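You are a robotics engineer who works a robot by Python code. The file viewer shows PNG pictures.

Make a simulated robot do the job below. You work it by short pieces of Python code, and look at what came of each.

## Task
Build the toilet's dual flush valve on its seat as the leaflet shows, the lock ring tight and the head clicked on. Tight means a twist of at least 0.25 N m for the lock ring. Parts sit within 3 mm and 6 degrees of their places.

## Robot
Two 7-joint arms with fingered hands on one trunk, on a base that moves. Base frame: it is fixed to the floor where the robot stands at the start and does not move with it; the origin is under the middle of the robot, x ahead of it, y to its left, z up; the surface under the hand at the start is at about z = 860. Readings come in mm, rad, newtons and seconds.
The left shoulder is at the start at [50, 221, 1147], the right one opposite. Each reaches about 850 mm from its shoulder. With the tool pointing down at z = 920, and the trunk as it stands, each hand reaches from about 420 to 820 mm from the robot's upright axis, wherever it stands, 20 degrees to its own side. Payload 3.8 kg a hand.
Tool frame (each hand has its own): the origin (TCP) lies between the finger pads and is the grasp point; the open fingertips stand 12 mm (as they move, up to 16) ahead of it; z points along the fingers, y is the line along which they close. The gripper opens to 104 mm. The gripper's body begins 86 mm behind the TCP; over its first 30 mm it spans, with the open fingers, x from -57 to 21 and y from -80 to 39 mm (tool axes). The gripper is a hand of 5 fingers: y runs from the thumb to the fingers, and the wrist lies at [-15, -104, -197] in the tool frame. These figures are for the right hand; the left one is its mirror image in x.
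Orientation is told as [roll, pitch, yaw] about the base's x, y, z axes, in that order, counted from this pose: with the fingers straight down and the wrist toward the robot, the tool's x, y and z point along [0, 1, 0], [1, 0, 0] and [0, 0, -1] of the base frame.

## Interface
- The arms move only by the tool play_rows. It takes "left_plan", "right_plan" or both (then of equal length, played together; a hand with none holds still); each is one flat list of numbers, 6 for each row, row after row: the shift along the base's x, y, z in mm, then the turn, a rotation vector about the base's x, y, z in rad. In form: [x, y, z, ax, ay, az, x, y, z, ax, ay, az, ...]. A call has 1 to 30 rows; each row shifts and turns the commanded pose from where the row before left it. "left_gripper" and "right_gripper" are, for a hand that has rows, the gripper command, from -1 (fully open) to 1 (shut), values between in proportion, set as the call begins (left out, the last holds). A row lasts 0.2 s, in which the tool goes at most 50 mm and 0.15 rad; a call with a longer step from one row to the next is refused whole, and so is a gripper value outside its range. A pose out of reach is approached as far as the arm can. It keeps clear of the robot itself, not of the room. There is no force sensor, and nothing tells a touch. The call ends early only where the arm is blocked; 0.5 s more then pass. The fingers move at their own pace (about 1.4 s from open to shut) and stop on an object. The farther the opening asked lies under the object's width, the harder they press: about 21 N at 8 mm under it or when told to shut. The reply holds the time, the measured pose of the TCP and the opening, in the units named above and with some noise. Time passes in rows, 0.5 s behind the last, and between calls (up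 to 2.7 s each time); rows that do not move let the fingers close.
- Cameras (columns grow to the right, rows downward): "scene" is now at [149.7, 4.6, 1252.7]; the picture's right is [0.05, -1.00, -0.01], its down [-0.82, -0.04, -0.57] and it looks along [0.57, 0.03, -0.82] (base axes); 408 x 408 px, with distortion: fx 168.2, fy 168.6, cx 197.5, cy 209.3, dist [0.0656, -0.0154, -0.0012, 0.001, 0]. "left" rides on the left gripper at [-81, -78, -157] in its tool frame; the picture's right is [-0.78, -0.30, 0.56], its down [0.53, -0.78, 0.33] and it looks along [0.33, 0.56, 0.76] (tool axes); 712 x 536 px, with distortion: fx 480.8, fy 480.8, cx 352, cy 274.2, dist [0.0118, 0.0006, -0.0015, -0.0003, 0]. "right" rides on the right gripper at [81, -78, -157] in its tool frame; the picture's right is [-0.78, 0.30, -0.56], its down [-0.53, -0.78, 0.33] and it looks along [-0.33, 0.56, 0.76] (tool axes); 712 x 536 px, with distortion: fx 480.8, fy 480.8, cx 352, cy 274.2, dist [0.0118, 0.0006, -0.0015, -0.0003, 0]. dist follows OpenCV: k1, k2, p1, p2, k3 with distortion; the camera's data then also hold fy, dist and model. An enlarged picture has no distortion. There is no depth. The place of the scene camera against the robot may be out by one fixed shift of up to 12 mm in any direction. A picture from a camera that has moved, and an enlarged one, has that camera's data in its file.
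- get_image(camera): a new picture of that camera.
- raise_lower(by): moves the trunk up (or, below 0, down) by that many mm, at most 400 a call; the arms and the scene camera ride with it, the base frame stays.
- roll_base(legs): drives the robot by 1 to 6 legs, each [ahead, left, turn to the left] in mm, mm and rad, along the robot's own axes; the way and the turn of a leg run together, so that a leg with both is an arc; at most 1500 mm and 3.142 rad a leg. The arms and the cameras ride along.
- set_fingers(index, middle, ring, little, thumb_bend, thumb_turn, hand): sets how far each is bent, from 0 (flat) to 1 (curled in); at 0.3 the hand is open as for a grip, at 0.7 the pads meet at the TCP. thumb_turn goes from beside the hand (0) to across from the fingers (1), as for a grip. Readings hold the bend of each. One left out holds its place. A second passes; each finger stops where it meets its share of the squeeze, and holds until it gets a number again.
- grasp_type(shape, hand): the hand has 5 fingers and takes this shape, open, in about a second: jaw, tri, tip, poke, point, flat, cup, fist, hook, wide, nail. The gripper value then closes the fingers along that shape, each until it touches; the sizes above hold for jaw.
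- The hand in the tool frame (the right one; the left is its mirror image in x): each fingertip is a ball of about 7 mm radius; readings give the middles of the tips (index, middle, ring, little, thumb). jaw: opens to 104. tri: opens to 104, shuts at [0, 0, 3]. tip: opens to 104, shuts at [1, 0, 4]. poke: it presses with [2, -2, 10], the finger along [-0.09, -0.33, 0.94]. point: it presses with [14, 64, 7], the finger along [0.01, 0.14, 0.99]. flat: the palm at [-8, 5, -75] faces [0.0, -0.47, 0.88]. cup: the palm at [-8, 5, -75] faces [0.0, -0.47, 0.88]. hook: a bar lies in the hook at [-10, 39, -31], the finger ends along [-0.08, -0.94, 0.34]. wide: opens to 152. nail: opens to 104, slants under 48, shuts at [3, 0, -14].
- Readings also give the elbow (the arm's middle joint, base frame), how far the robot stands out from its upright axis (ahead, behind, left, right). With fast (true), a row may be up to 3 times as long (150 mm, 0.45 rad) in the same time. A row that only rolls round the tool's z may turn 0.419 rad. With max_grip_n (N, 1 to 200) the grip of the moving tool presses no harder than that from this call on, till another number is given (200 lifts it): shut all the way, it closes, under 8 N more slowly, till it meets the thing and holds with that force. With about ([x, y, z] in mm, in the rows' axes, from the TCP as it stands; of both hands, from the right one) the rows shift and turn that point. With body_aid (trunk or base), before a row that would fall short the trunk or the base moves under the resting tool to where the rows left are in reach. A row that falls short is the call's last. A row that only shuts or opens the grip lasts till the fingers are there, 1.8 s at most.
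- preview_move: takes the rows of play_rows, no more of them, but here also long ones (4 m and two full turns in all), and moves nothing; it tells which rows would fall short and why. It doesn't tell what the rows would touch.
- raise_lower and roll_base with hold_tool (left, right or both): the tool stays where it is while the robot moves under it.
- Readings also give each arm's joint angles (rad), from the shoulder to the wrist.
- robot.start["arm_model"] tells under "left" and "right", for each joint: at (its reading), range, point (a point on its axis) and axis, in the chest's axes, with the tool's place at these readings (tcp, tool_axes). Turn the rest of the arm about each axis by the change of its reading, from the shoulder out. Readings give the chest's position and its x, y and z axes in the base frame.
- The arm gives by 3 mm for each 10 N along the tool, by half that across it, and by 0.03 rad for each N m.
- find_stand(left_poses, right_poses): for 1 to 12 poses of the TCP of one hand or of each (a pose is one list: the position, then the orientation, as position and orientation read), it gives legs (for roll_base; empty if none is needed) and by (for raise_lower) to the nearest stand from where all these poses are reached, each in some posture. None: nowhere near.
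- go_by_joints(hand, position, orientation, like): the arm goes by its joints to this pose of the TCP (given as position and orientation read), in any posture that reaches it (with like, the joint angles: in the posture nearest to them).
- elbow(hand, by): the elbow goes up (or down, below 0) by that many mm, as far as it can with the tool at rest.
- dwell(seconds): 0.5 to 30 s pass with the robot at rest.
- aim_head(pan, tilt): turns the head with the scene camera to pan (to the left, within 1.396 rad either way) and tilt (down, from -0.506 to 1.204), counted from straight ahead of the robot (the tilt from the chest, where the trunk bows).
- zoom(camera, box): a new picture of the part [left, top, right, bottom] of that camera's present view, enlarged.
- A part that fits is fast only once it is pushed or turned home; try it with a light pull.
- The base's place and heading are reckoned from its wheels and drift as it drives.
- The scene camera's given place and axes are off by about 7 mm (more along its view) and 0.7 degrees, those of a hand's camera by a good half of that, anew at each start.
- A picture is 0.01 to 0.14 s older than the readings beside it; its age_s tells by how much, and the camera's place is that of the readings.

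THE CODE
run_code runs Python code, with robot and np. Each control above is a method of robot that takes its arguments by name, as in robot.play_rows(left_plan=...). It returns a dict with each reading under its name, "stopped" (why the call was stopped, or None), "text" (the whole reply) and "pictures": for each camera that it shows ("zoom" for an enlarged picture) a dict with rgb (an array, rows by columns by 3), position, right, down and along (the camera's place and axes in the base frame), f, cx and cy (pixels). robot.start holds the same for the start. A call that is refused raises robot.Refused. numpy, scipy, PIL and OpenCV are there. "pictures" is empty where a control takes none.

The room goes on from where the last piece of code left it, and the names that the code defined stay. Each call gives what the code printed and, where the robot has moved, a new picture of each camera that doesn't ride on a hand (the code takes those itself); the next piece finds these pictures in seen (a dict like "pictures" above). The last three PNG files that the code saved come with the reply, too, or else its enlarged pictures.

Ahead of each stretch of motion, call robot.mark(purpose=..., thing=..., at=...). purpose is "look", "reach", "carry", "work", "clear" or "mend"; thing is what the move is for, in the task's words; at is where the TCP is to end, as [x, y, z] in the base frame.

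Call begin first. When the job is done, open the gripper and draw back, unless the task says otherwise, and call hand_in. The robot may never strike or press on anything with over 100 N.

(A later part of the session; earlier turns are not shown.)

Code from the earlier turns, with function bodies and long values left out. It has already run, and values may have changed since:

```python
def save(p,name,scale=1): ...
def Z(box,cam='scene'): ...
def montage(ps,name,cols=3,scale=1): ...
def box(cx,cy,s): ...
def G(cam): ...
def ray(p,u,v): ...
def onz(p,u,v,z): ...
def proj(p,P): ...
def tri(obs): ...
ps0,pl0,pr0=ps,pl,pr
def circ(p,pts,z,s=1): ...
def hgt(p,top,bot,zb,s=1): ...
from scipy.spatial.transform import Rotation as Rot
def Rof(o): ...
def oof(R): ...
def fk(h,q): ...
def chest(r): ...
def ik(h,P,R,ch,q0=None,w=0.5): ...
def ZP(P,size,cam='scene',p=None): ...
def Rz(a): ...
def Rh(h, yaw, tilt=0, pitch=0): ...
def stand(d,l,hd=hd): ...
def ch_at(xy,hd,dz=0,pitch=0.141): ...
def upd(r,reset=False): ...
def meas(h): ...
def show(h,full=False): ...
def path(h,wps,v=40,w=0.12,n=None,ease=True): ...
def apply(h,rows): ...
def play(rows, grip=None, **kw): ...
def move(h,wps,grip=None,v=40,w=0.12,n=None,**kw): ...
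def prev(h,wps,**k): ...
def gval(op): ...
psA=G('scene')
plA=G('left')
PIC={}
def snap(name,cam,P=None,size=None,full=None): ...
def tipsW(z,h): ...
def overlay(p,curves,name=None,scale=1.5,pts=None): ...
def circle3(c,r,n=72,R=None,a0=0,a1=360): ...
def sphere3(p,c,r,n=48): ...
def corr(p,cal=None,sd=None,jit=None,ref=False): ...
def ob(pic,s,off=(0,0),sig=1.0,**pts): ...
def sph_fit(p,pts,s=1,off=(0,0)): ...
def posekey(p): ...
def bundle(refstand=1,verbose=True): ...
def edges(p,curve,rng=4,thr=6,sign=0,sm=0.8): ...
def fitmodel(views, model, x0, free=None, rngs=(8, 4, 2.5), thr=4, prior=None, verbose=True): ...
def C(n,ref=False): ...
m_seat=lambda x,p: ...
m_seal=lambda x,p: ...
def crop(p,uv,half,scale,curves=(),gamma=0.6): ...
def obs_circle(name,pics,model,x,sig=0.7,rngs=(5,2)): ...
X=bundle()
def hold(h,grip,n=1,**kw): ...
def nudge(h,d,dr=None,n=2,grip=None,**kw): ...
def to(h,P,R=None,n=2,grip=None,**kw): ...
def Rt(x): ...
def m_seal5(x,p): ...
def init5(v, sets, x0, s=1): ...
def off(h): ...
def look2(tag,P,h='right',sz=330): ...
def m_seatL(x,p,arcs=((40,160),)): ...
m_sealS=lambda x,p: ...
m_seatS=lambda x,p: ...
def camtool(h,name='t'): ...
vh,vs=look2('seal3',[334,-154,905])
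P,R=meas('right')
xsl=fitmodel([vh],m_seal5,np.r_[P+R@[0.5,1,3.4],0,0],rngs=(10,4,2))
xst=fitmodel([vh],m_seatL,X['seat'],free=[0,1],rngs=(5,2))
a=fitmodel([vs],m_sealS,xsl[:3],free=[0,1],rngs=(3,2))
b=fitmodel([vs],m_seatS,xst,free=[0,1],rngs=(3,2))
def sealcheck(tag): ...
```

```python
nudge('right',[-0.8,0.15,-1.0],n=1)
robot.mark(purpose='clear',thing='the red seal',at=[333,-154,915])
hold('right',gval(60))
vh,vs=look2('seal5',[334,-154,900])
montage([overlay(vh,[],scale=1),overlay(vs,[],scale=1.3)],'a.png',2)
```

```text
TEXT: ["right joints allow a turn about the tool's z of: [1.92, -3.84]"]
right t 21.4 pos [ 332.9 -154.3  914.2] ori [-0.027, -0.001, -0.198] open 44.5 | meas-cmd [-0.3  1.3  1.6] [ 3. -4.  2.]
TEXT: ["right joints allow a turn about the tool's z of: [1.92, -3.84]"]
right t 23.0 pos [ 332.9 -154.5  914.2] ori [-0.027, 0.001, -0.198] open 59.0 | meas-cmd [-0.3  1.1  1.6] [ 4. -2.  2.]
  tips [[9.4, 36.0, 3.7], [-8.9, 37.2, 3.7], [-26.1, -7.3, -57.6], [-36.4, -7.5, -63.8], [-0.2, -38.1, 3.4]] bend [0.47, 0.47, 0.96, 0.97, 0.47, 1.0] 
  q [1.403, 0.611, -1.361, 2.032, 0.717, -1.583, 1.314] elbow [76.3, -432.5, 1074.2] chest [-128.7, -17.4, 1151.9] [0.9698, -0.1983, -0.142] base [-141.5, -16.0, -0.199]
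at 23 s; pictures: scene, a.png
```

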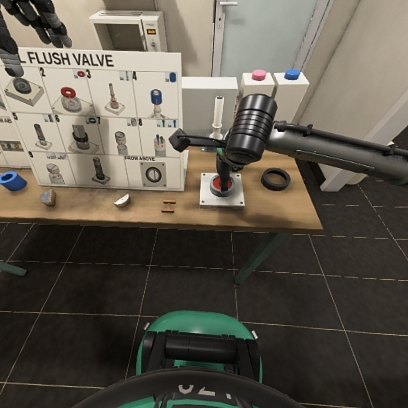

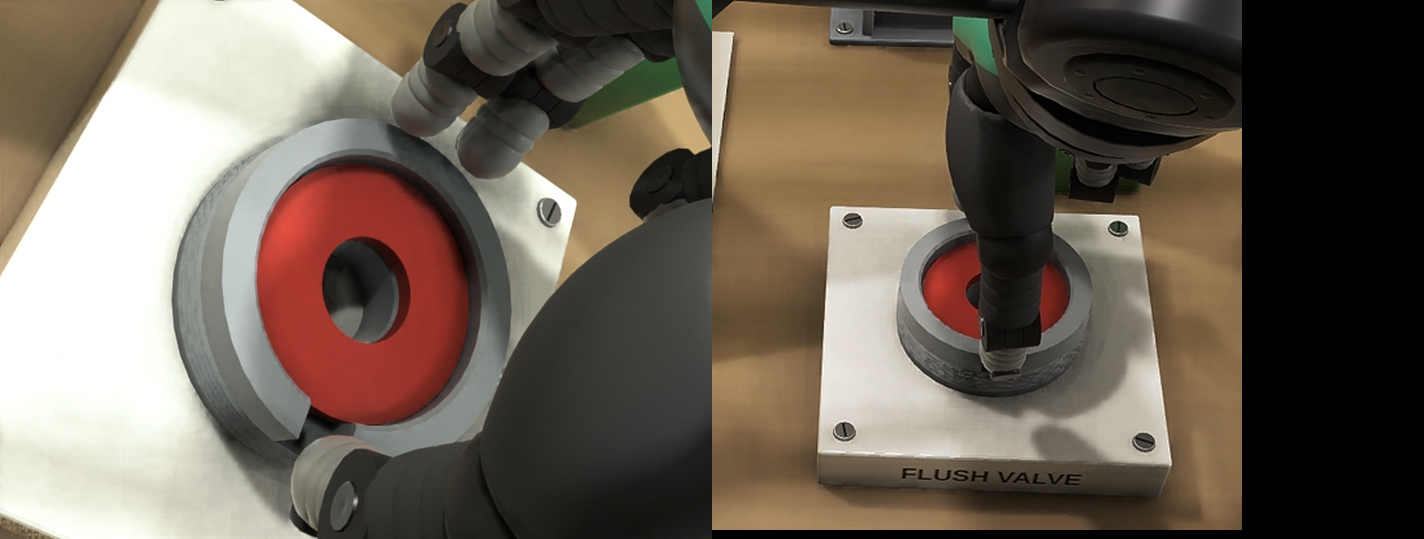

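```python
x=fitmodel([vh],lambda x,p:[circle3(x[:3],10.46,48,Rt(x[3:5])),circle3(x[:3],25.5,48,Rt(x[3:5]),a0=-140,a1=20)],[334.4,-154.4,895.6,0,0],rngs=(8,4,2)); print(np.degrees(x[3:]))
def m_tube(x,p):
    # x: cx,cy,ztop,rtop, zcollar,rcollar, zflange,rflange
    o=np.array(p['position']); az=np.degrees(np.arctan2(o[1]-x[1],o[0]-x[0]))
    return [circle3([x[0],x[1],x[2]],x[3],30),circle3([x[0],x[1],x[4]],x[5],30,a0=az-100,a1=az+100),circle3([x[0],x[1],x[6]],x[7],30,a0=az-110,a1=az+110)]+cyl(p,[x[0],x[1],x[4]+12],[x[0],x[1],x[2]-6],x[8])
def cyl(p,A,B,r,n=12):
    A=np.array(A,float);B=np.array(B,float); a=(B-A)/np.linalg.norm(B-A); w=np.array(p['position'])-A; w-=a*(w@a); D=np.linalg.norm(w); w/=D; e=np.cross(a,w)
    return [np.linspace(A,B,n)+w*r*r/D+sg*e*r*np.sqrt(1-r*r/D/D) for sg in(1,-1)]
vv=[C('A_r1_tube'),C('A_r_rack'),C('A_s_rack'),C('0_s_tube3',True),C('0_s_tube2',True)]
xt=fitmodel(vv,m_tube,[544.1,-179,1017,10,938,17,901,22.5,12],rngs=(5,3,2))
montage([overlay(v,m_tube(xt,v),scale=s) for v,s in zip(vv,(1,1,1.3,1.3))],'a.png',2)
vr=C('A_r_full'); v0=C('0_r_full',True); v1=C('A_r1_full')
print('box near-right top',tri([(vr,238/1.5,137/1.5),(v0,378/1.5,600/1.5),(v1,793/1.5,113/1.5)]),'bottom',onz(vr,180/1.5,281/1.5,860),onz(v0,278/1.5,632/1.5,860))
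print('box face bottom',onz(v1,407/1.5,80/1.5,860),onz(v0,5/1.5,432/1.5,860))
print('pink can bottom',onz(vr,208/1.5,298/1.5,860),onz(vr,315/1.5,366/1.5,860),'top',tri([(vr,279/1.5,152/1.5),(v1,851/1.5,63/1.5)]),tri([(vr,415/1.5,254/1.5),(v0,412/1.5,625/1.5)]))
print('blue can bottom',onz(vr,332/1.5,376/1.5,860),onz(vr,427/1.5,436/1.5,860))
print('bottle top',tri([(vr,40/1.5,400/1.5),(C('A_s_rack'),483/1.5,(963-612)/1.5),(C('0_s_tube3',True),883/2.4,675/2.4)]))
print('bottle bottom',onz(v1,485/1.5,437/1.5,860),onz(v1,545/1.5,478/1.5,860))
psAc=corr(dict(psA,cam='scene',stand=1,base=PIC['A_s_seat']['base']));ps0c=corr(dict(ps0,cam='scene',stand=0,base=[0,0,0]),ref=True); plAc=corr(dict(plA,cam='left',stand=1,base=[0,0,0]))
print('leaflet TR',tri([(psAc,453/2.5,133/2.5),(ps0c,643/2.5,214/2.5)]),'BR',onz(v1,152/1.5,415/1.5,862),'foot',onz(v1,377/1.5,172/1.5,862))
```

```text
fit [ 334.07 -155.75  895.45   -0.     -0.  ] n 92 med 0.08
[-0.1  -0.22]
fit [ 544.82 -178.79 1016.82    9.99  938.1    16.21  901.51   22.11   12.1 ] n 504 med 0.39
box near-right top (array([ 590.39, -242.71, 1017.02]), [0.5, 1.2, 1.7]) bottom [ 591.83 -243.21  860.  ] [ 590.94 -244.35  860.  ]
box face bottom [620.3  -73.37 860.  ] [621.51 -58.99 860.  ]
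pink can bottom [ 588.45 -262.77  860.  ] [ 572.24 -343.94  860.  ] top (array([ 584.46, -251.12, 1044.75]), [15.6, 15.6]) (array([ 617.29, -329.15,  947.25]), [36.8, 36.8])
blue can bottom [ 570.1  -357.56  860.  ] [ 554.05 -439.58  860.  ]
bottle top (array([ 437.81, -218.5 ,  985.35]), [0.3, 0.4, 0.5])
bottle bottom [ 420.13 -194.42  860.  ] [ 415.32 -237.21  860.  ]
leaflet TR (array([ 514.46,  -76.61, 1120.42]), [0.7, 0.7]) BR [351.59 -46.67 862.  ] foot [538.46 -81.97 862.  ]
at 23 s; pictures: a.png
```

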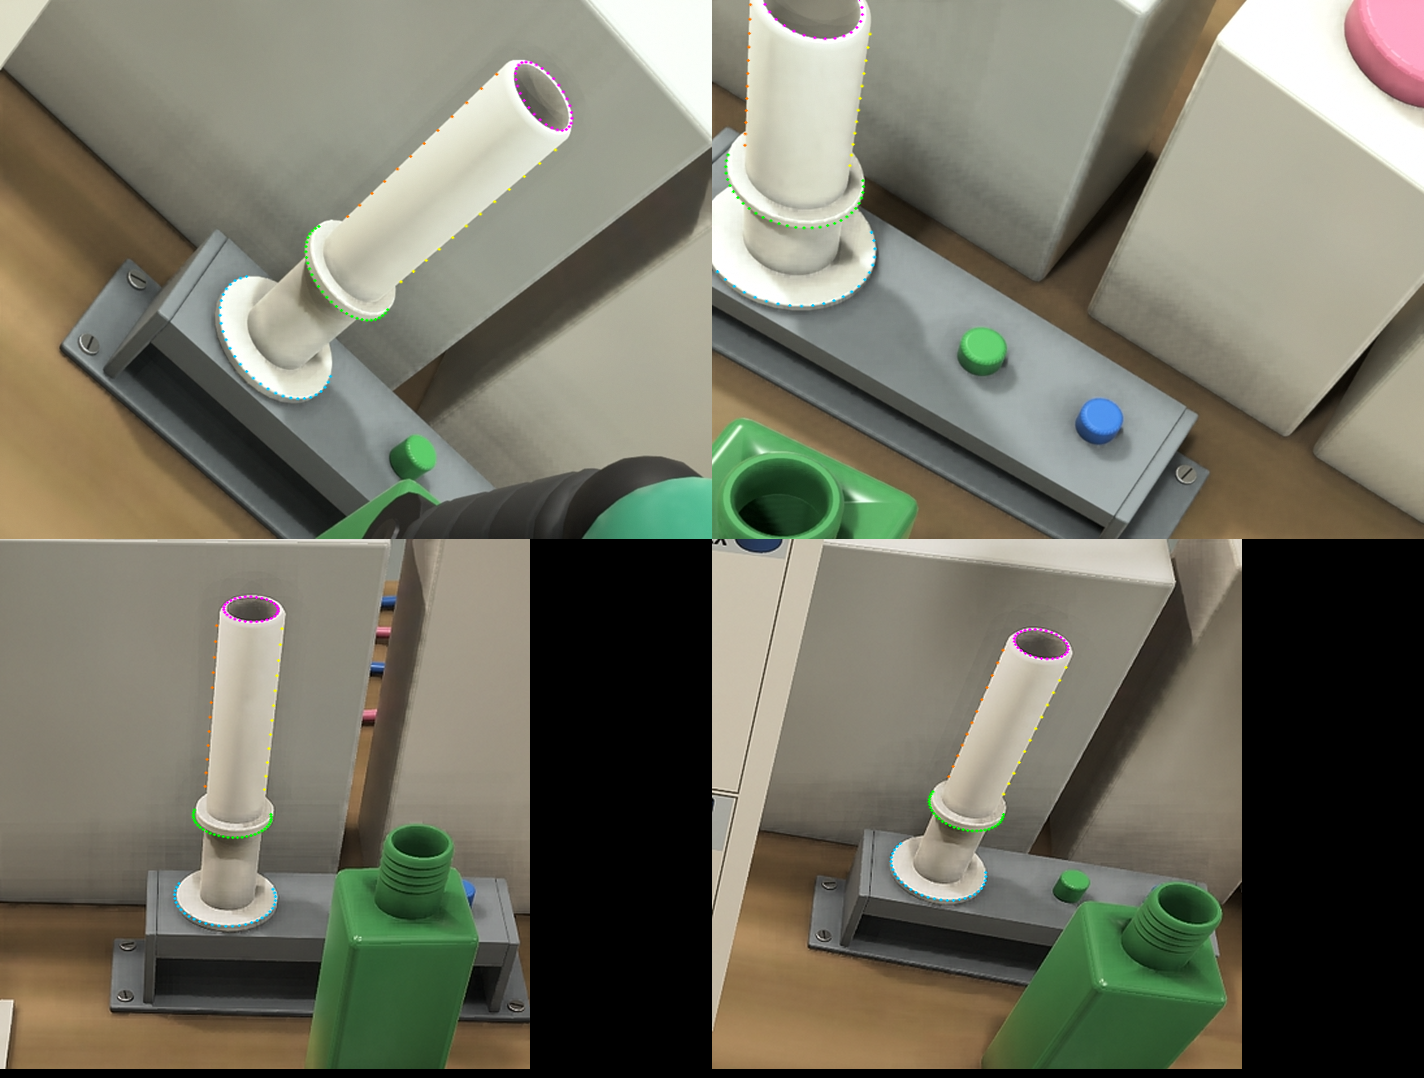

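```python
robot.mark(purpose='reach',thing='the white overflow tube',at=[544,-179,999])
w=[([336,-154,965],Rh('right',-0.12)),([400,-155,1030],Rh('right',0.1)),([500,-172,1048],Rh('right',0.22)),([544,-179,1036],Rh('right',0.25))]
prev('right',w)
move('right',w,grip=gval(50),v=40)
show('right',True)
vh,vs=look2('tube1',[544.8,-178.8,985],sz=400)
xt1=fitmodel([vh],m_tube,xt,free=[0,1],rngs=(5,3,2))
montage([overlay(vh,m_tube(xt1,vh),scale=1),overlay(vs,m_tube(xt,vs),scale=1.3)],'a.png',2)
```

```text
every row is in reach
right fingertips at the last pose, as now bent (base frame): [[577.0, -160.0, 1033.0], [582.0, -177.0, 1033.0], [544.0, -204.0, 1094.0], [546.0, -215.0, 1100.0], [508.0, -187.0, 1034.0]]
TEXT: ["right joints allow a turn about the tool's z of: [1.047, -0.524]"]
right t 25.5 pos [ 543.7 -178.7 1038.1] ori [0.004, 0.003, 0.25] open 50.0 | meas-cmd [-0.3  0.3  2.1] [ 3.  4. -0.]
right t 25.5 pos [ 543.7 -178.7 1038.1] ori [0.004, 0.003, 0.25] open 50.0 | meas-cmd [-0.3  0.3  2.1] [ 3.  4. -0.]
  tips [[8.8, 33.1, 4.5], [-9.7, 32.1, 4.2], [-25.0, -7.6, -55.7], [-35.9, -8.1, -62.2], [0.7, -32.5, 3.0]] bend [0.51, 0.5, 0.95, 0.96, 0.51, 1.0] 
  q [1.681, 0.173, -1.143, 0.85, 1.155, -1.229, 0.176] elbow [146.9, -325.5, 1149.9] chest [-129.7, -17.2, 1153.5] [0.97, -0.1983, -0.1404] base [-141.5, -16.0, -0.199]
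fit [ 544.39 -179.22 1016.82    9.99  938.1    16.21  901.51   22.11   12.1 ] n 90 med 0.26
at 26 s; pictures: scene, a.png
```

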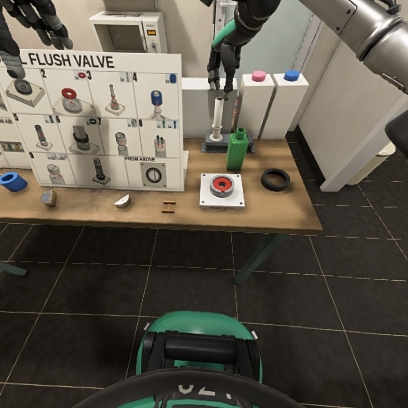

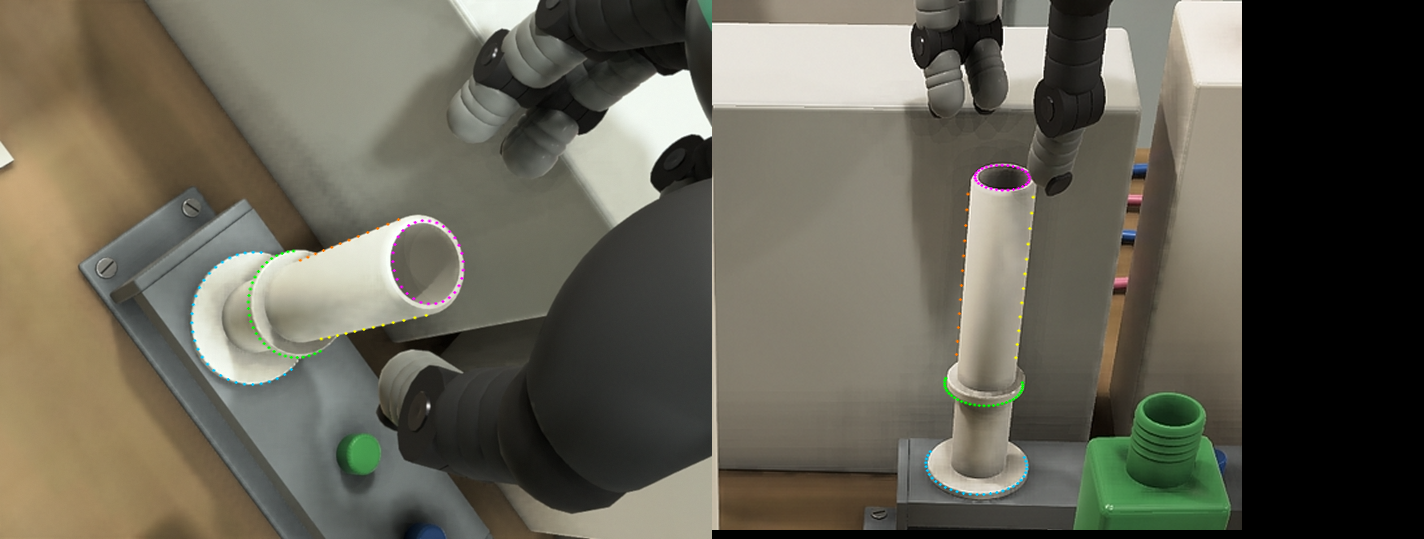

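```python
snap('A_r3_rods','right',[530,-255,905],200); snap('A_r3_full','right'); snap('A_s3_seat','scene',[334,-154,895],68)
nudge('right',[-0.2,-0.5,-38],n=3,grip=gval(42))
hold('right',gval(10),max_grip_n=15)
robot.mark(purpose='carry',thing='the white overflow tube',at=[334,-154,998])
nudge('right',[0,0,30],n=4)
vh,vs=look2('tube2',[544.8,-178.8,985],sz=400)
montage([overlay(vh,[],scale=1),overlay(vs,[],scale=1.3)],'a.png',2)
save(snap('tube2_low','scene',[544.8,-178.8,920],50),'b.png',2)
```

```text
TEXT: ["right joints allow a turn about the tool's z of: [1.047, -0.524]"]
right t 26.6 pos [ 543.6 -178.8  999.6] ori [0.002, 0.001, 0.25] open 41.8 | meas-cmd [-0.2  0.7  1.6] [ 2.  1. -0.]
TEXT: ["right joints allow a turn about the tool's z of: [1.047, -0.524]"]
right t 28.0 pos [ 543.7 -179.2  999.3] ori [0.004, 0.001, 0.248] open 17.7 | meas-cmd [-0.1  0.3  1.3] [ 4.  2. -2.]
  tips [[8.8, 14.8, 3.1], [-9.0, 13.1, 2.4], [-24.7, -6.9, -59.5], [-36.4, -7.3, -66.0], [0.1, -16.7, 2.3]] bend [0.64, 0.66, 0.98, 0.99, 0.62, 1.0] 
  q [1.606, 0.201, -1.155, 0.901, 1.119, -1.175, 0.197] elbow [142.3, -332.1, 1127.1] chest [-129.7, -17.2, 1153.5] [0.97, -0.1983, -0.1404] base [-141.5, -16.0, -0.199]
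TEXT: ["right joints allow a turn about the tool's z of: [1.047, -0.524]"]
right t 30.1 pos [ 542.7 -179.8 1028.9] ori [0.004, 0.001, 0.248] open 17.5 | meas-cmd [-1.1 -0.3  0.9] [ 4.  2. -2.]
at 30 s; pictures: scene, a.png, b.png
```

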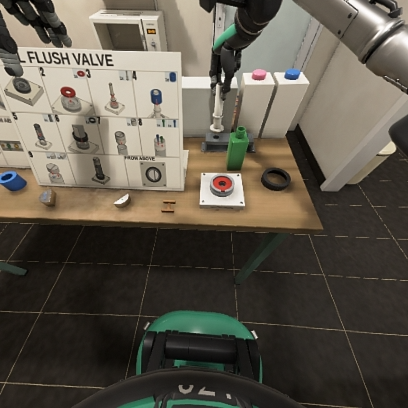

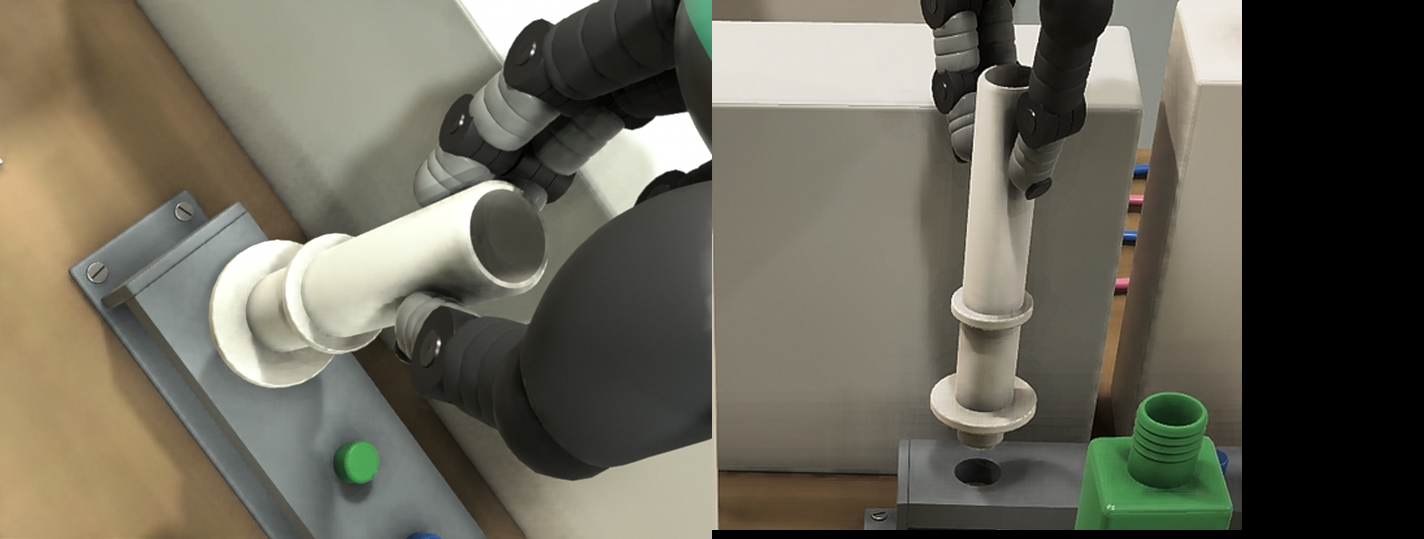

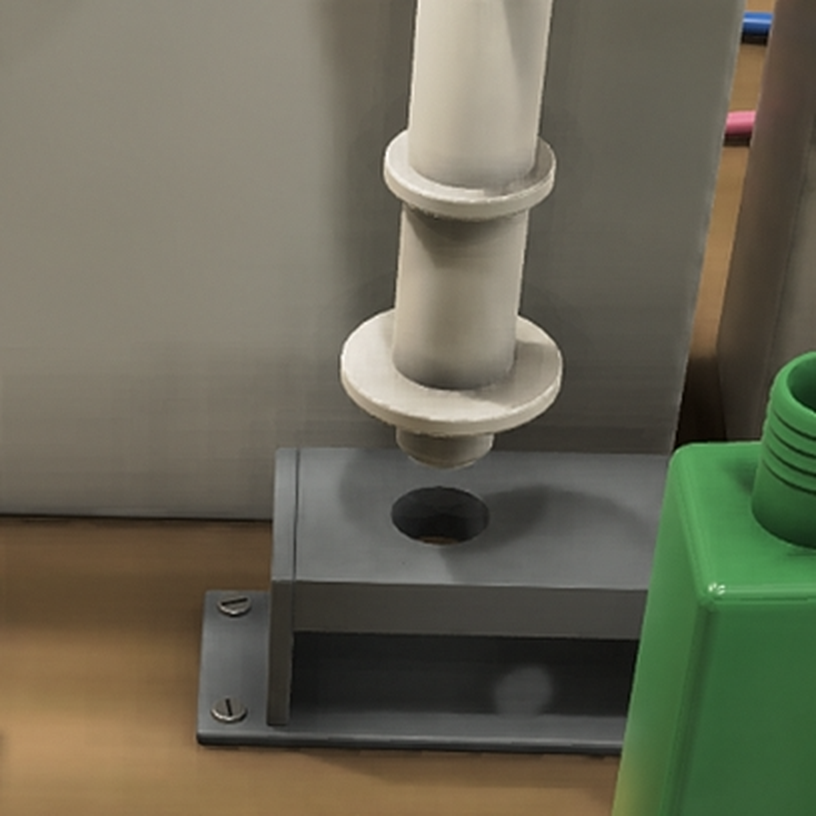

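```python
w=[([495,-152,1034],Rh('right',0.2)),([420,-140,1034],Rh('right',0.1)),([333.5,-154.8,1020],Rh('right',0.0))]
move('right',w,v=35)
vh,vs=look2('tube3',[334.4,-154.5,950],sz=430)
vl=corr(snap('tube3_low','scene',[334.4,-154.5,910],60))
def axisR(x): return Rot.from_rotvec([x[0],x[1],0]).as_matrix()
def m_tube5(x,p,top=True):
    # x: flange-top centre, tilt
    R=axisR(x[3:5]); a=R[:,2]; c=x[:3]; o=np.array(p['position']); az=np.degrees(np.arctan2(o[1]-x[1],o[0]-x[0]))
    L=[circle3(c,22.1,36,R,a0=az-110,a1=az+110),circle3(c+a*36.6,16.2,24,R,a0=az-80,a1=az+80)]+cyl(p,c+a*50,c+a*80,12.05)+cyl(p,c+a*6,c+a*22,12.05,6)
    if top: L.append(circle3(c+a*115.3,10,30,R))
    return L
P,R=meas('right')
x0=np.r_[P+[1,0,-98],0,0]
montage([overlay(vh,m_tube5(x0,vh),scale=1),overlay(vs,m_tube5(x0,vs),scale=1.3),overlay(vl,m_tube5(x0,vl),scale=1.3)],'a.png',2)
```

```text
TEXT: ["right joints allow a turn about the tool's z of: [2.443, -3.491]"]
right t 32.3 pos [ 332.  -154.  1023.2] ori [0.003, -0.002, 0.005] open 17.5 | meas-cmd [-1.5  0.8  3.2] [ 3. -2.  5.]
at 32 s; pictures: scene, a.png
```

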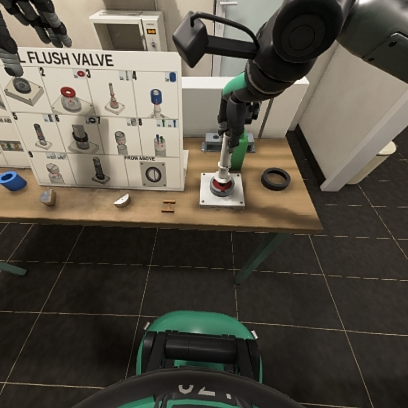

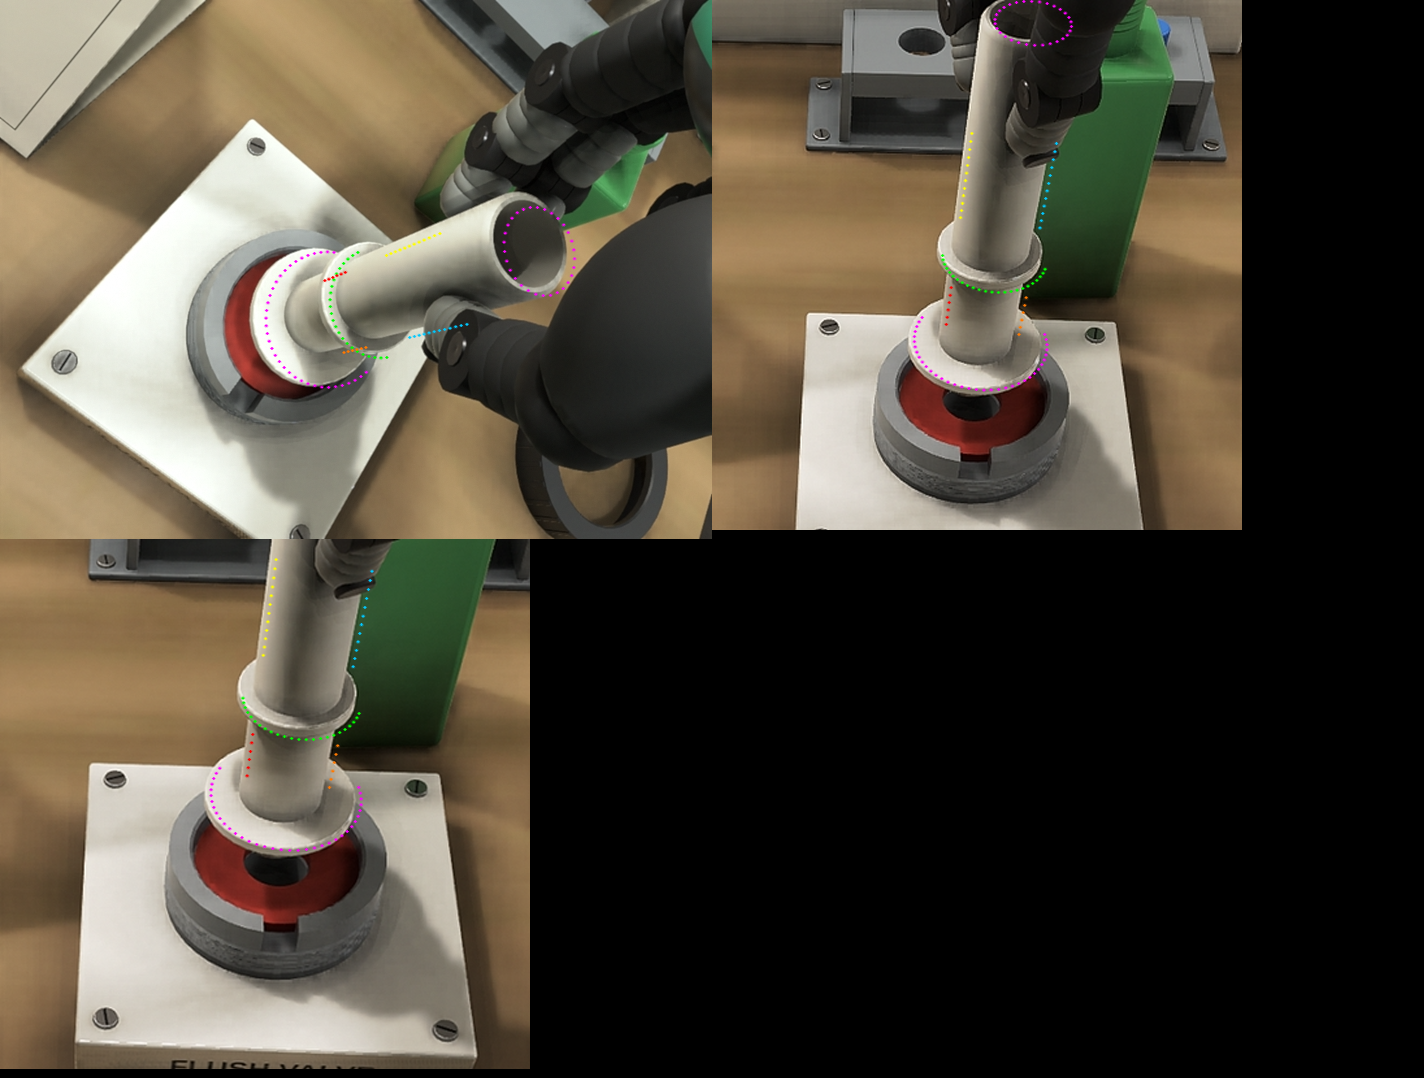

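```python
SEAT=X['seat'].copy()
def anchor(v,model,rngs=(5,2),free=(0,1),verbose=True):
    x=fitmodel([v],model,SEAT,free=list(free),rngs=rngs,verbose=False)
    q=dict(v); q['position']=np.array(v['position'])-(x-SEAT)
    if verbose: print('anchor',v['name'],x-SEAT)
    return q
aH=lambda x,p:m_seatL(x,p,((40,158),(182,220)))
aS=lambda x,p:m_seatL(x,p,((80,155),(185,260)))
def tubecheck(tag,x0):
    vh,vs=look2(tag,[334.4,-154.5,945],sz=430)
    vh=anchor(vh,aH); vs=anchor(vs,aS)
    x=fitmodel([vh,vs],lambda x,p:m_tube5(x,p,p['cam']!='scene'),x0,rngs=(7,4,2))
    a=axisR(x[3:5])[:,2]; print('tip - seat',x[:3]-a*15.5-SEAT,'tilt deg',np.degrees(x[3:5]))
    montage([overlay(vh,m_tube5(x,vh)+aH(SEAT,0),scale=1.3),overlay(vs,m_tube5(x,vs)+aS(SEAT,0),scale=1.7)],'a.png',2)
    return x
xt5=tubecheck('tube3',x0+[0,2,0,0,0])
```

```text
anchor tube3_h [-0.33  2.33  0.  ]
anchor tube3_s [-0.02 -0.11  0.  ]
fit [ 331.6  -151.37  927.48    0.01    0.01] n 183 med 0.26
tip - seat [-2.96  3.17 11.35] tilt deg [0.3  0.46]
at 32 s; pictures: a.png
```

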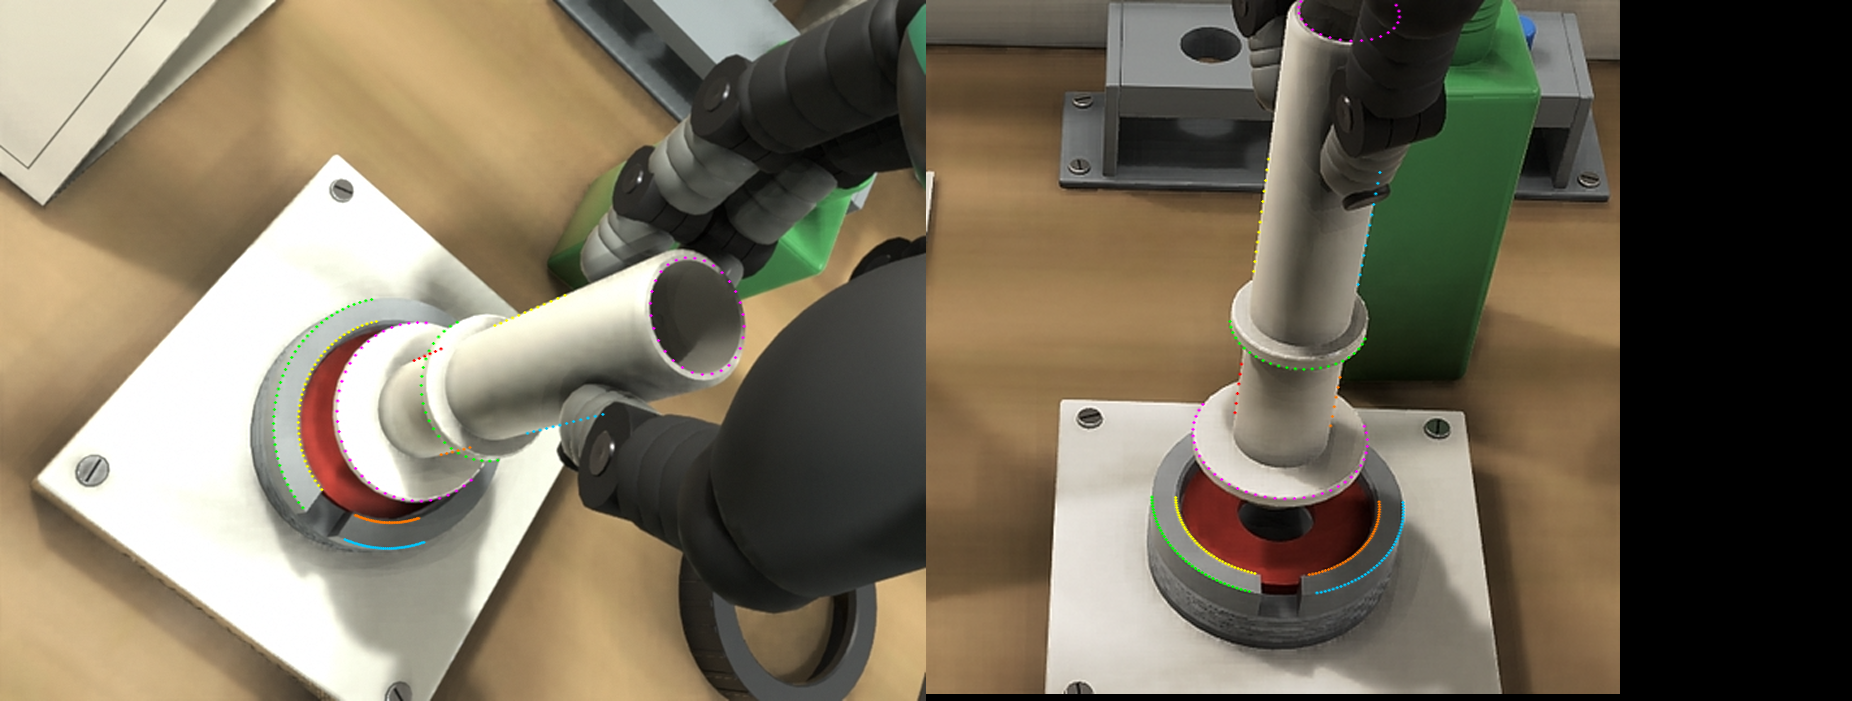

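```python
v=C('tube3_h')
scr=lambda x,p:[circle3(X[k]+(np.array(x[:3])-SEAT),3.3,16) for k in('P1','P2','P3','P4')]
overlay(v,scr(SEAT,0)+aH(SEAT,0)+[sphere3(v,t,7) for t in tipsW(PIC['tube3_h'],'right')[[0,1,4]]],'a.png',2.2)
print(camtool('right','tube3_h'))
```

```text
[  83.97  -78.27 -157.71]
at 32 s; pictures: a.png
```

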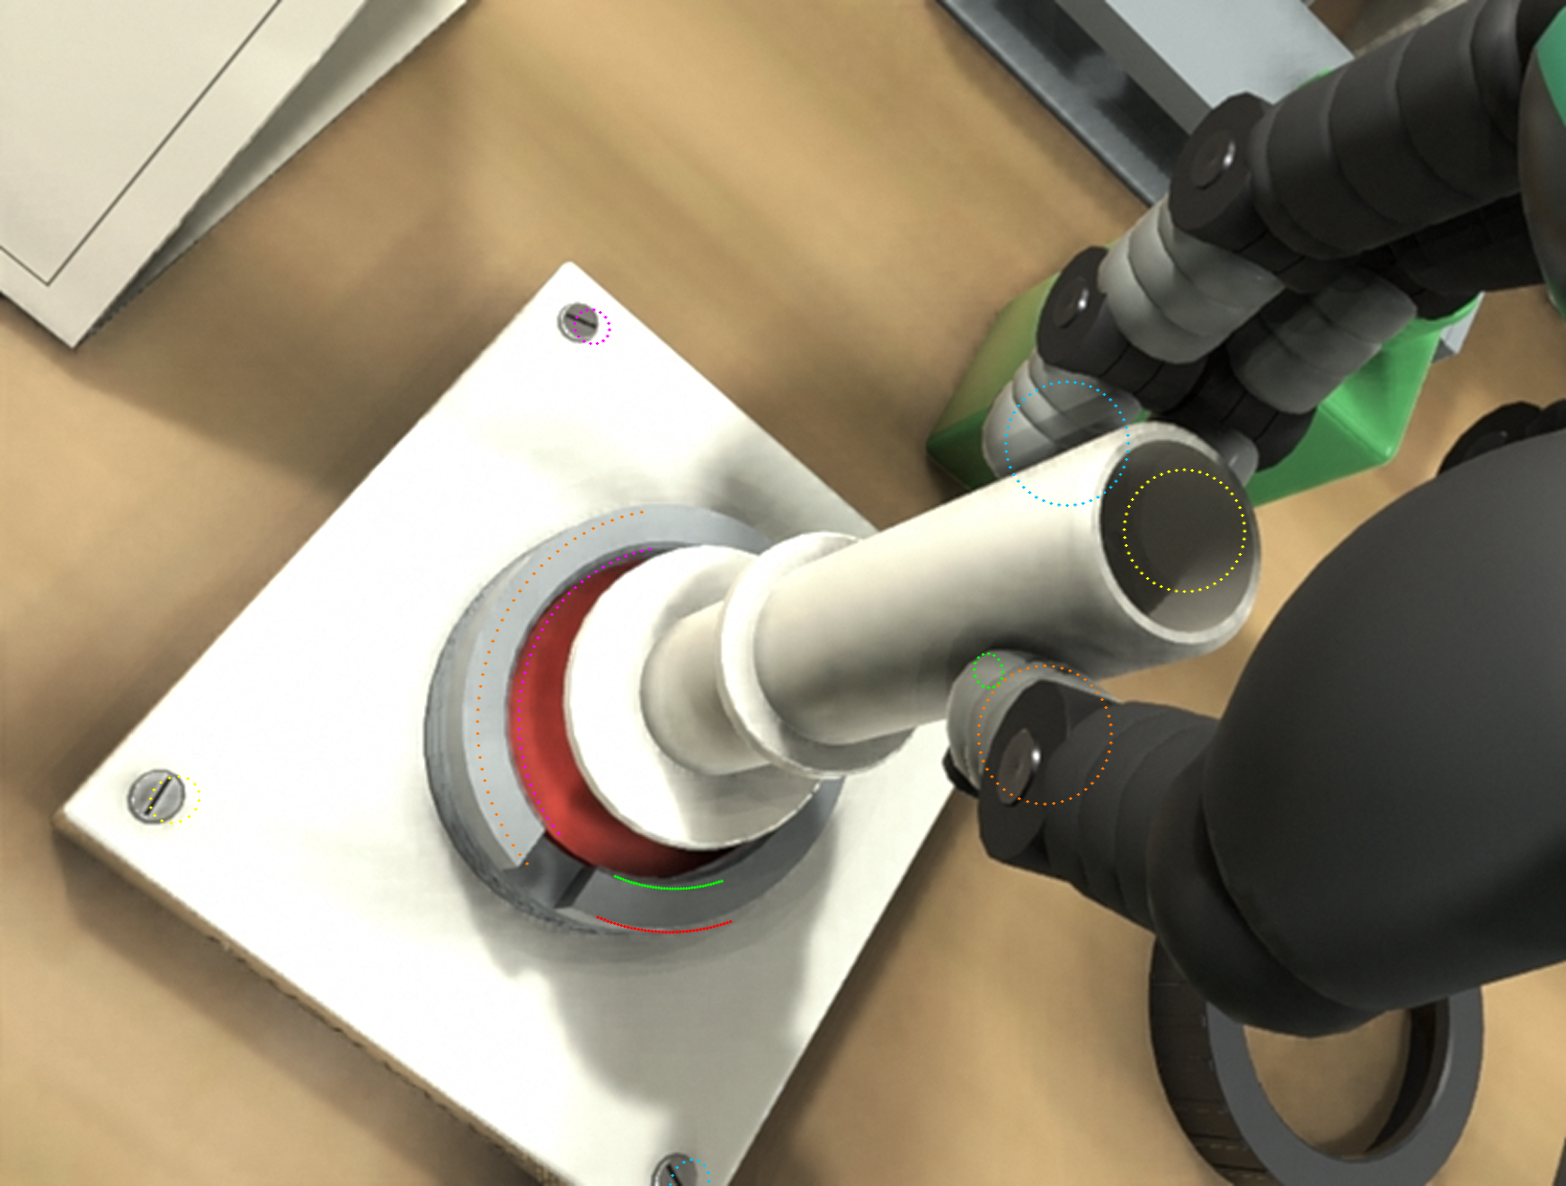

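```python
MC={'right':np.array([[-0.78,0.30,-0.56],[-0.53,-0.78,0.33],[-0.33,0.56,0.76]]).T,'left':np.array([[-0.78,-0.30,0.56],[0.53,-0.78,0.33],[0.33,0.56,0.76]]).T}
for n,p in PIC.items():
    if p['cam']=='right' and 'hands' in p:
        P,R=p['hands']['right']; M=np.array([p['right'],p['down'],p['along']]).T
        print(n,R.T@(np.array(p['position'])-P),(1000*Rot.from_matrix(R.T@M@MC['right'].T).as_rotvec()).round(1),p['age_s'])
p=G('right'); print(p['position'],PIC['tube3_h']['position'],seen.keys())
```

```text
A_r_ring [  81.23  -78.01 -159.58] [-0.7 -0.8 -2.6] 0.052
A_r_rack [  81.23  -78.01 -159.58] [-0.7 -0.8 -2.6] 0.052
A_r1_full [  81.41  -77.41 -157.26] [-0.2 -1.9  0. ] 0.022
A_r1_seat [  81.41  -77.41 -157.26] [-0.2 -1.9  0. ] 0.022
A_r1_tube [  81.41  -77.41 -157.26] [-0.2 -1.9  0. ] 0.022
A_r1_tips [  81.41  -77.41 -157.26] [-0.2 -1.9  0. ] 0.022
A_r1_thumb [  81.41  -77.41 -157.26] [-0.2 -1.9  0. ] 0.022
A_r2_full [  80.83  -78.45 -157.84] [-0.6 -1.6  2.7] 0.049
A_r2_seal [  80.83  -78.45 -157.84] [-0.6 -1.6  2.7] 0.049
A_r2_seat [  80.83  -78.45 -157.84] [-0.6 -1.6  2.7] 0.049
A_r2_tips [  80.83  -78.45 -157.84] [-0.6 -1.6  2.7] 0.049
A_r2_thumb [  80.83  -78.45 -157.84] [-0.6 -1.6  2.7] 0.049
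t [  80.2   -78.53 -156.54] [-1.8 -0.8  0.1] 0.022
seal1_h [  81.8   -77.41 -157.03] [-0.4 -1.9  0.6] 0.025
seal2_h [  81.83  -76.63 -156.67] [ 1.1 -1.6  2. ] 0.026
seal3_h [  80.58  -78.06 -156.42] [-2.4  0.2 -1.1] 0.027
seal4_h [  81.64  -77.34 -156.44] [-0.  -3.1 -0.1] 0.045
seal5_h [  80.93  -78.12 -156.46] [-1.1 -2.8 -0.7] 0.048
tube1_h [  80.93  -77.71 -156.85] [ 0.7  0.2 -3.4] 0.036
A_r3_rods [  80.93  -77.71 -156.85] [ 0.7  0.2 -3.4] 0.036
A_r3_full [  80.93  -77.71 -156.85] [ 0.7  0.2 -3.4] 0.036
tube2_h [  80.52  -77.31 -158.7 ] [ 1.9 -0.2 -1.7] 0.043
tube3_h [  83.97  -78.27 -157.71] [-0.5 -0.9 -1.4] 0.047
[ 253.   -70.9 1181. ] [ 253.   -70.9 1181. ] dict_keys(['scene'])
at 32 s; pictures: none, as the robot has not moved
```

```python
nudge('right',[2.8,-3.4,-11],dr=[-0.004,-0.006,0],n=3)
xt5=tubecheck('tube4',np.r_[SEAT[:2],916.5,0,0])
```

```text
TEXT: ["right joints allow a turn about the tool's z of: [2.443, -3.491]"]
right t 33.3 pos [ 334.9 -156.9 1010.2] ori [0.003, 0.0, 0.005] open 17.5 | meas-cmd [-1.4  1.3  1.2] [7. 6. 5.]
anchor tube4_h [-0.32 -0.27  0.  ]
anchor tube4_s [-0.11 -0.28  0.  ]
fit [ 334.78 -155.63  913.61    0.      0.01] n 186 med 0.28
tip - seat [ 0.13 -1.11 -2.53] tilt deg [0.22 0.77]
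at 33 s; pictures: scene, a.png
```

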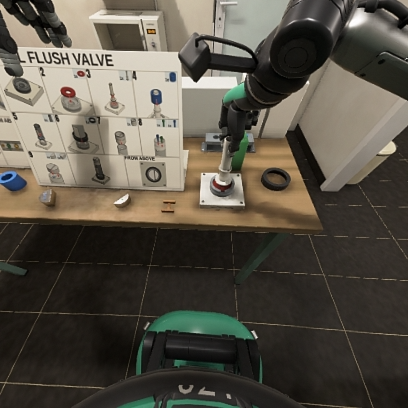

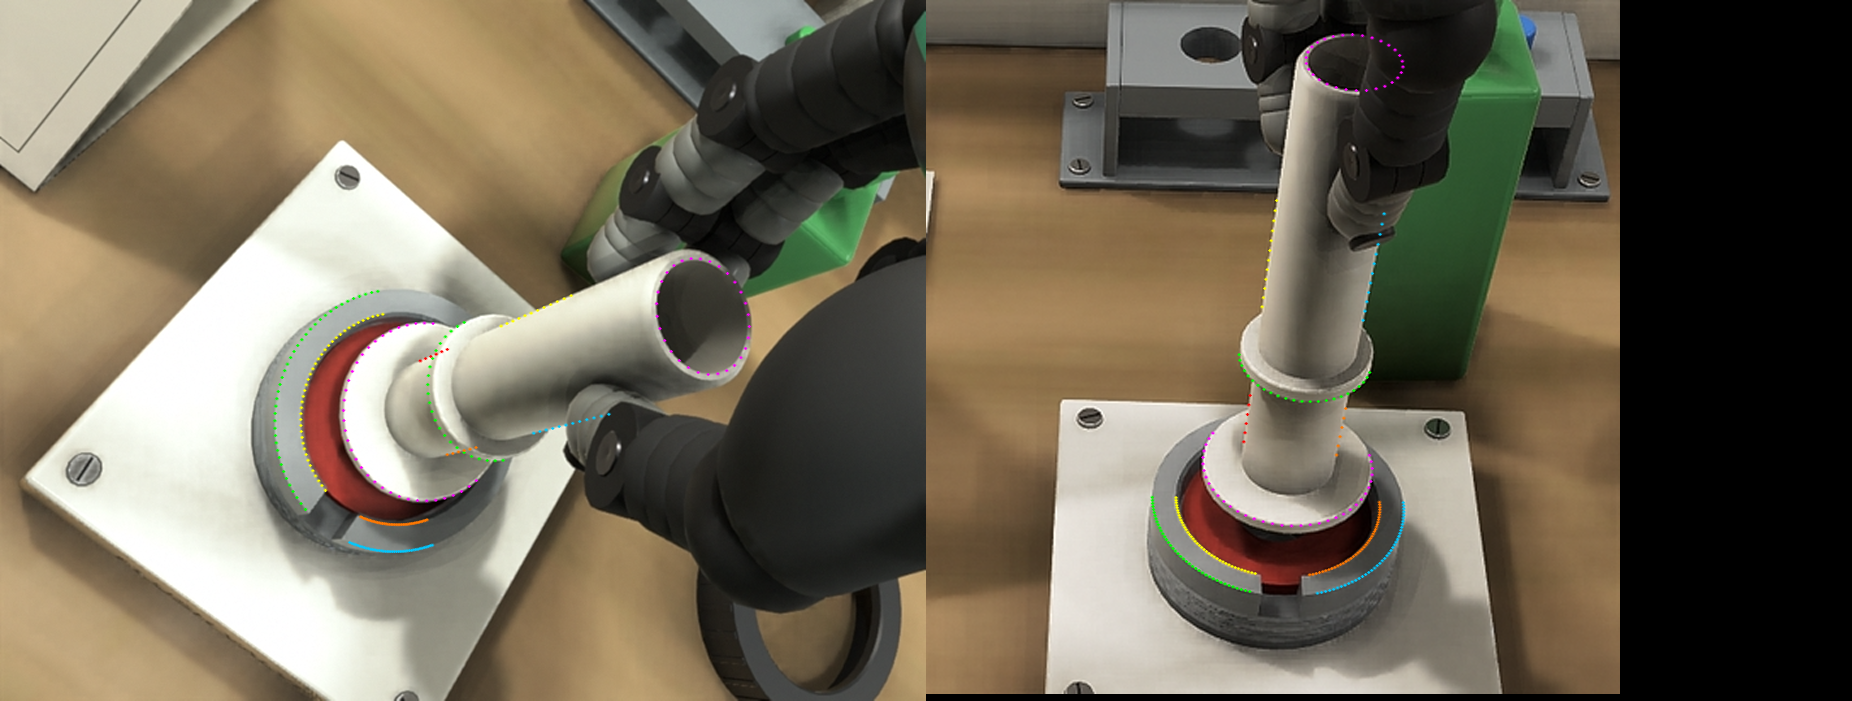

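```python
nudge('right',[-0.2,0.6,-15.8],n=4)
xt5=tubecheck('tube5',np.r_[SEAT[:2],899,0,0])
```

```text
TEXT: ["right joints allow a turn about the tool's z of: [2.443, -3.665]"]
right t 34.7 pos [ 334.9 -158.1  996.3] ori [0.0, -0.008, 0.005] open 17.2 | meas-cmd [-1.2 -0.5  3.1] [ 4. -2.  5.]
anchor tube5_h [-0.28 -1.13  0.  ]
anchor tube5_s [-0.13 -0.19  0.  ]
fit [ 334.91 -155.34  899.5     0.01   -0.  ] n 190 med 0.2
tip - seat [  0.5   -0.69 -16.63] tilt deg [ 0.66 -0.14]
at 35 s; pictures: scene, a.png
```

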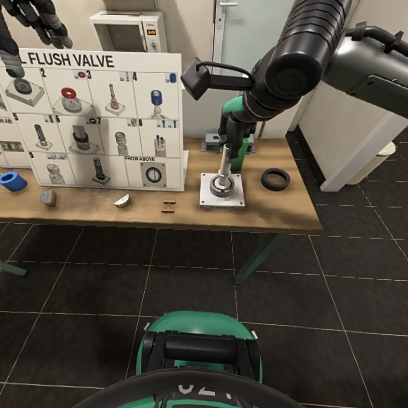

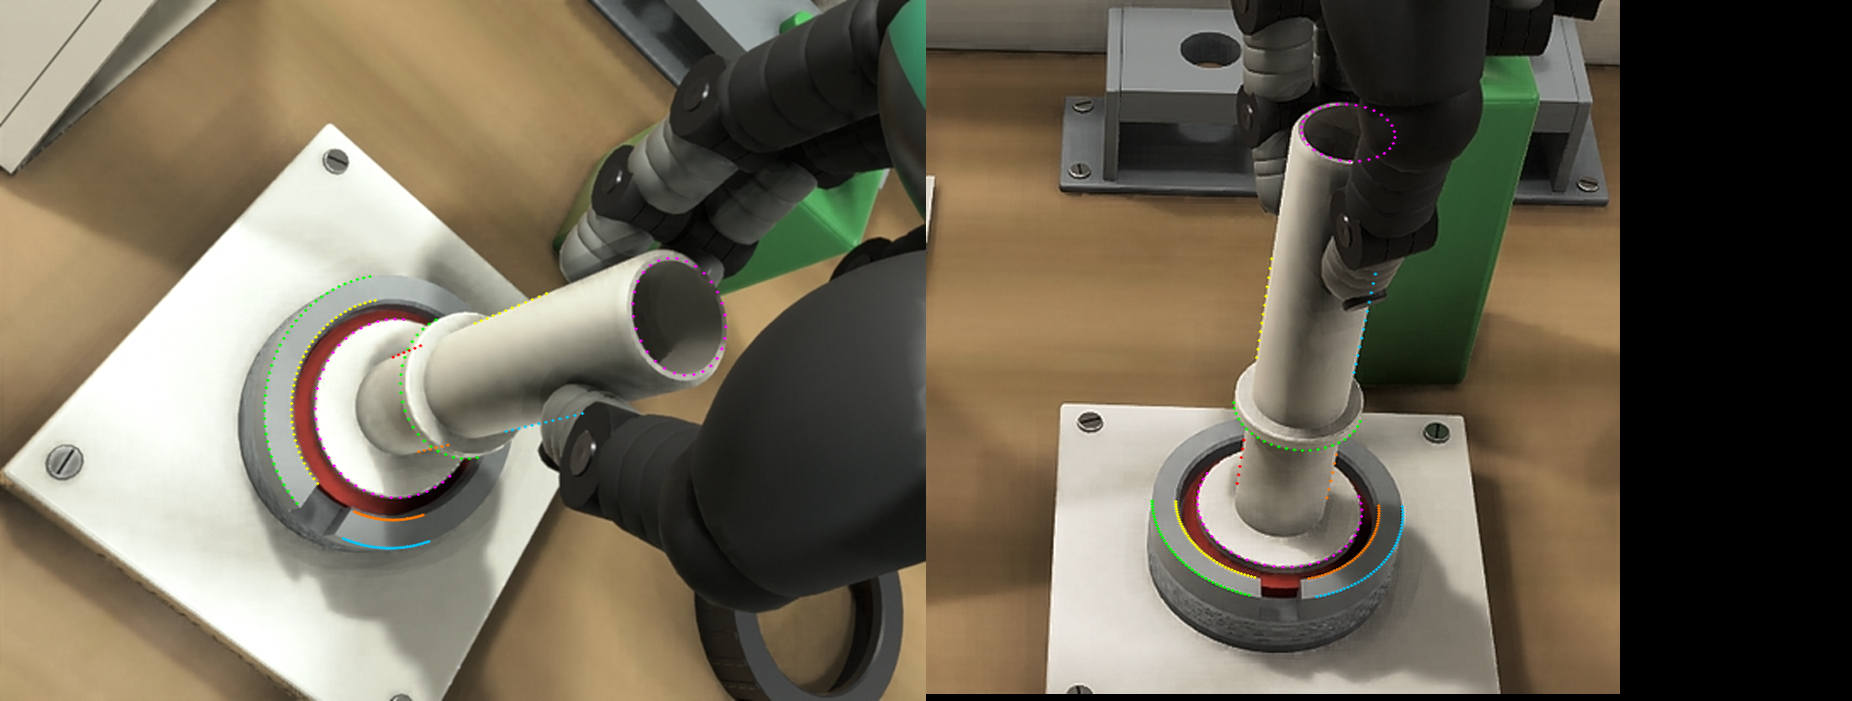

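```python
robot.mark(purpose='clear',thing='the white overflow tube',at=[300,-340,1090])
hold('right',gval(48))
snap('A_s_fl','scene',[445,430,880],60); snap('A_s_bL','scene',[372,325,875],50); snap('A_s_bS','scene',[332,125,875],50)
v=C('0_s_fl',True)
for z in (895,900): print(circ(v,[(711-612,905-612),(905-612,773-612),(973-612,820-612),(790-612,953-612),(900-612,920-612),(780-612,818-612)],z,1.5),circ(v,[(762-612,890-612),(880-612,806-612),(922-612,835-612),(815-612,918-612)],z,1.5))
print(circ(v,[(870-612,1050-612),(930-612,1060-612),(1010-612,1035-612),(1070-612,985-612),(1087-612,940-612)],860,1.5))
montage([PIC['A_s_fl'],PIC['A_s_bL'],PIC['A_s_bS']],'a.png',3,1.4)
```

```text
TEXT: ["right joints allow a turn about the tool's z of: [2.443, -3.665]"]
right t 36.4 pos [ 334.9 -158.3  995.9] ori [0.0, -0.007, 0.005] open 48.1 | meas-cmd [-1.2 -0.7  2.7] [ 4. -1.  5.]
  tips [[8.8, 31.4, 4.1], [-8.8, 30.8, 3.8], [-25.2, -7.3, -56.3], [-37.2, -8.3, -64.3], [-0.6, -32.0, 3.3]] bend [0.51, 0.52, 0.95, 0.97, 0.5, 1.0] 
  q [1.517, 0.681, -1.23, 2.053, 0.949, -1.527, 1.068] elbow [68.4, -449.6, 1109.9] chest [-129.0, -17.1, 1152.6] [0.9699, -0.1983, -0.1412] base [-141.5, -16.0, -0.199]
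(array([439.1, 425.8]), np.float64(44.3), 0.45) (array([439.3, 426.5]), np.float64(27.6), 0.15)
(array([435.2, 419.7]), np.float64(43.6), 0.44) (array([435.4, 420.4]), np.float64(27.2), 0.15)
(array([439.6, 426.7]), np.float64(43.6), 0.09)
at 36 s; pictures: scene, a.png
```

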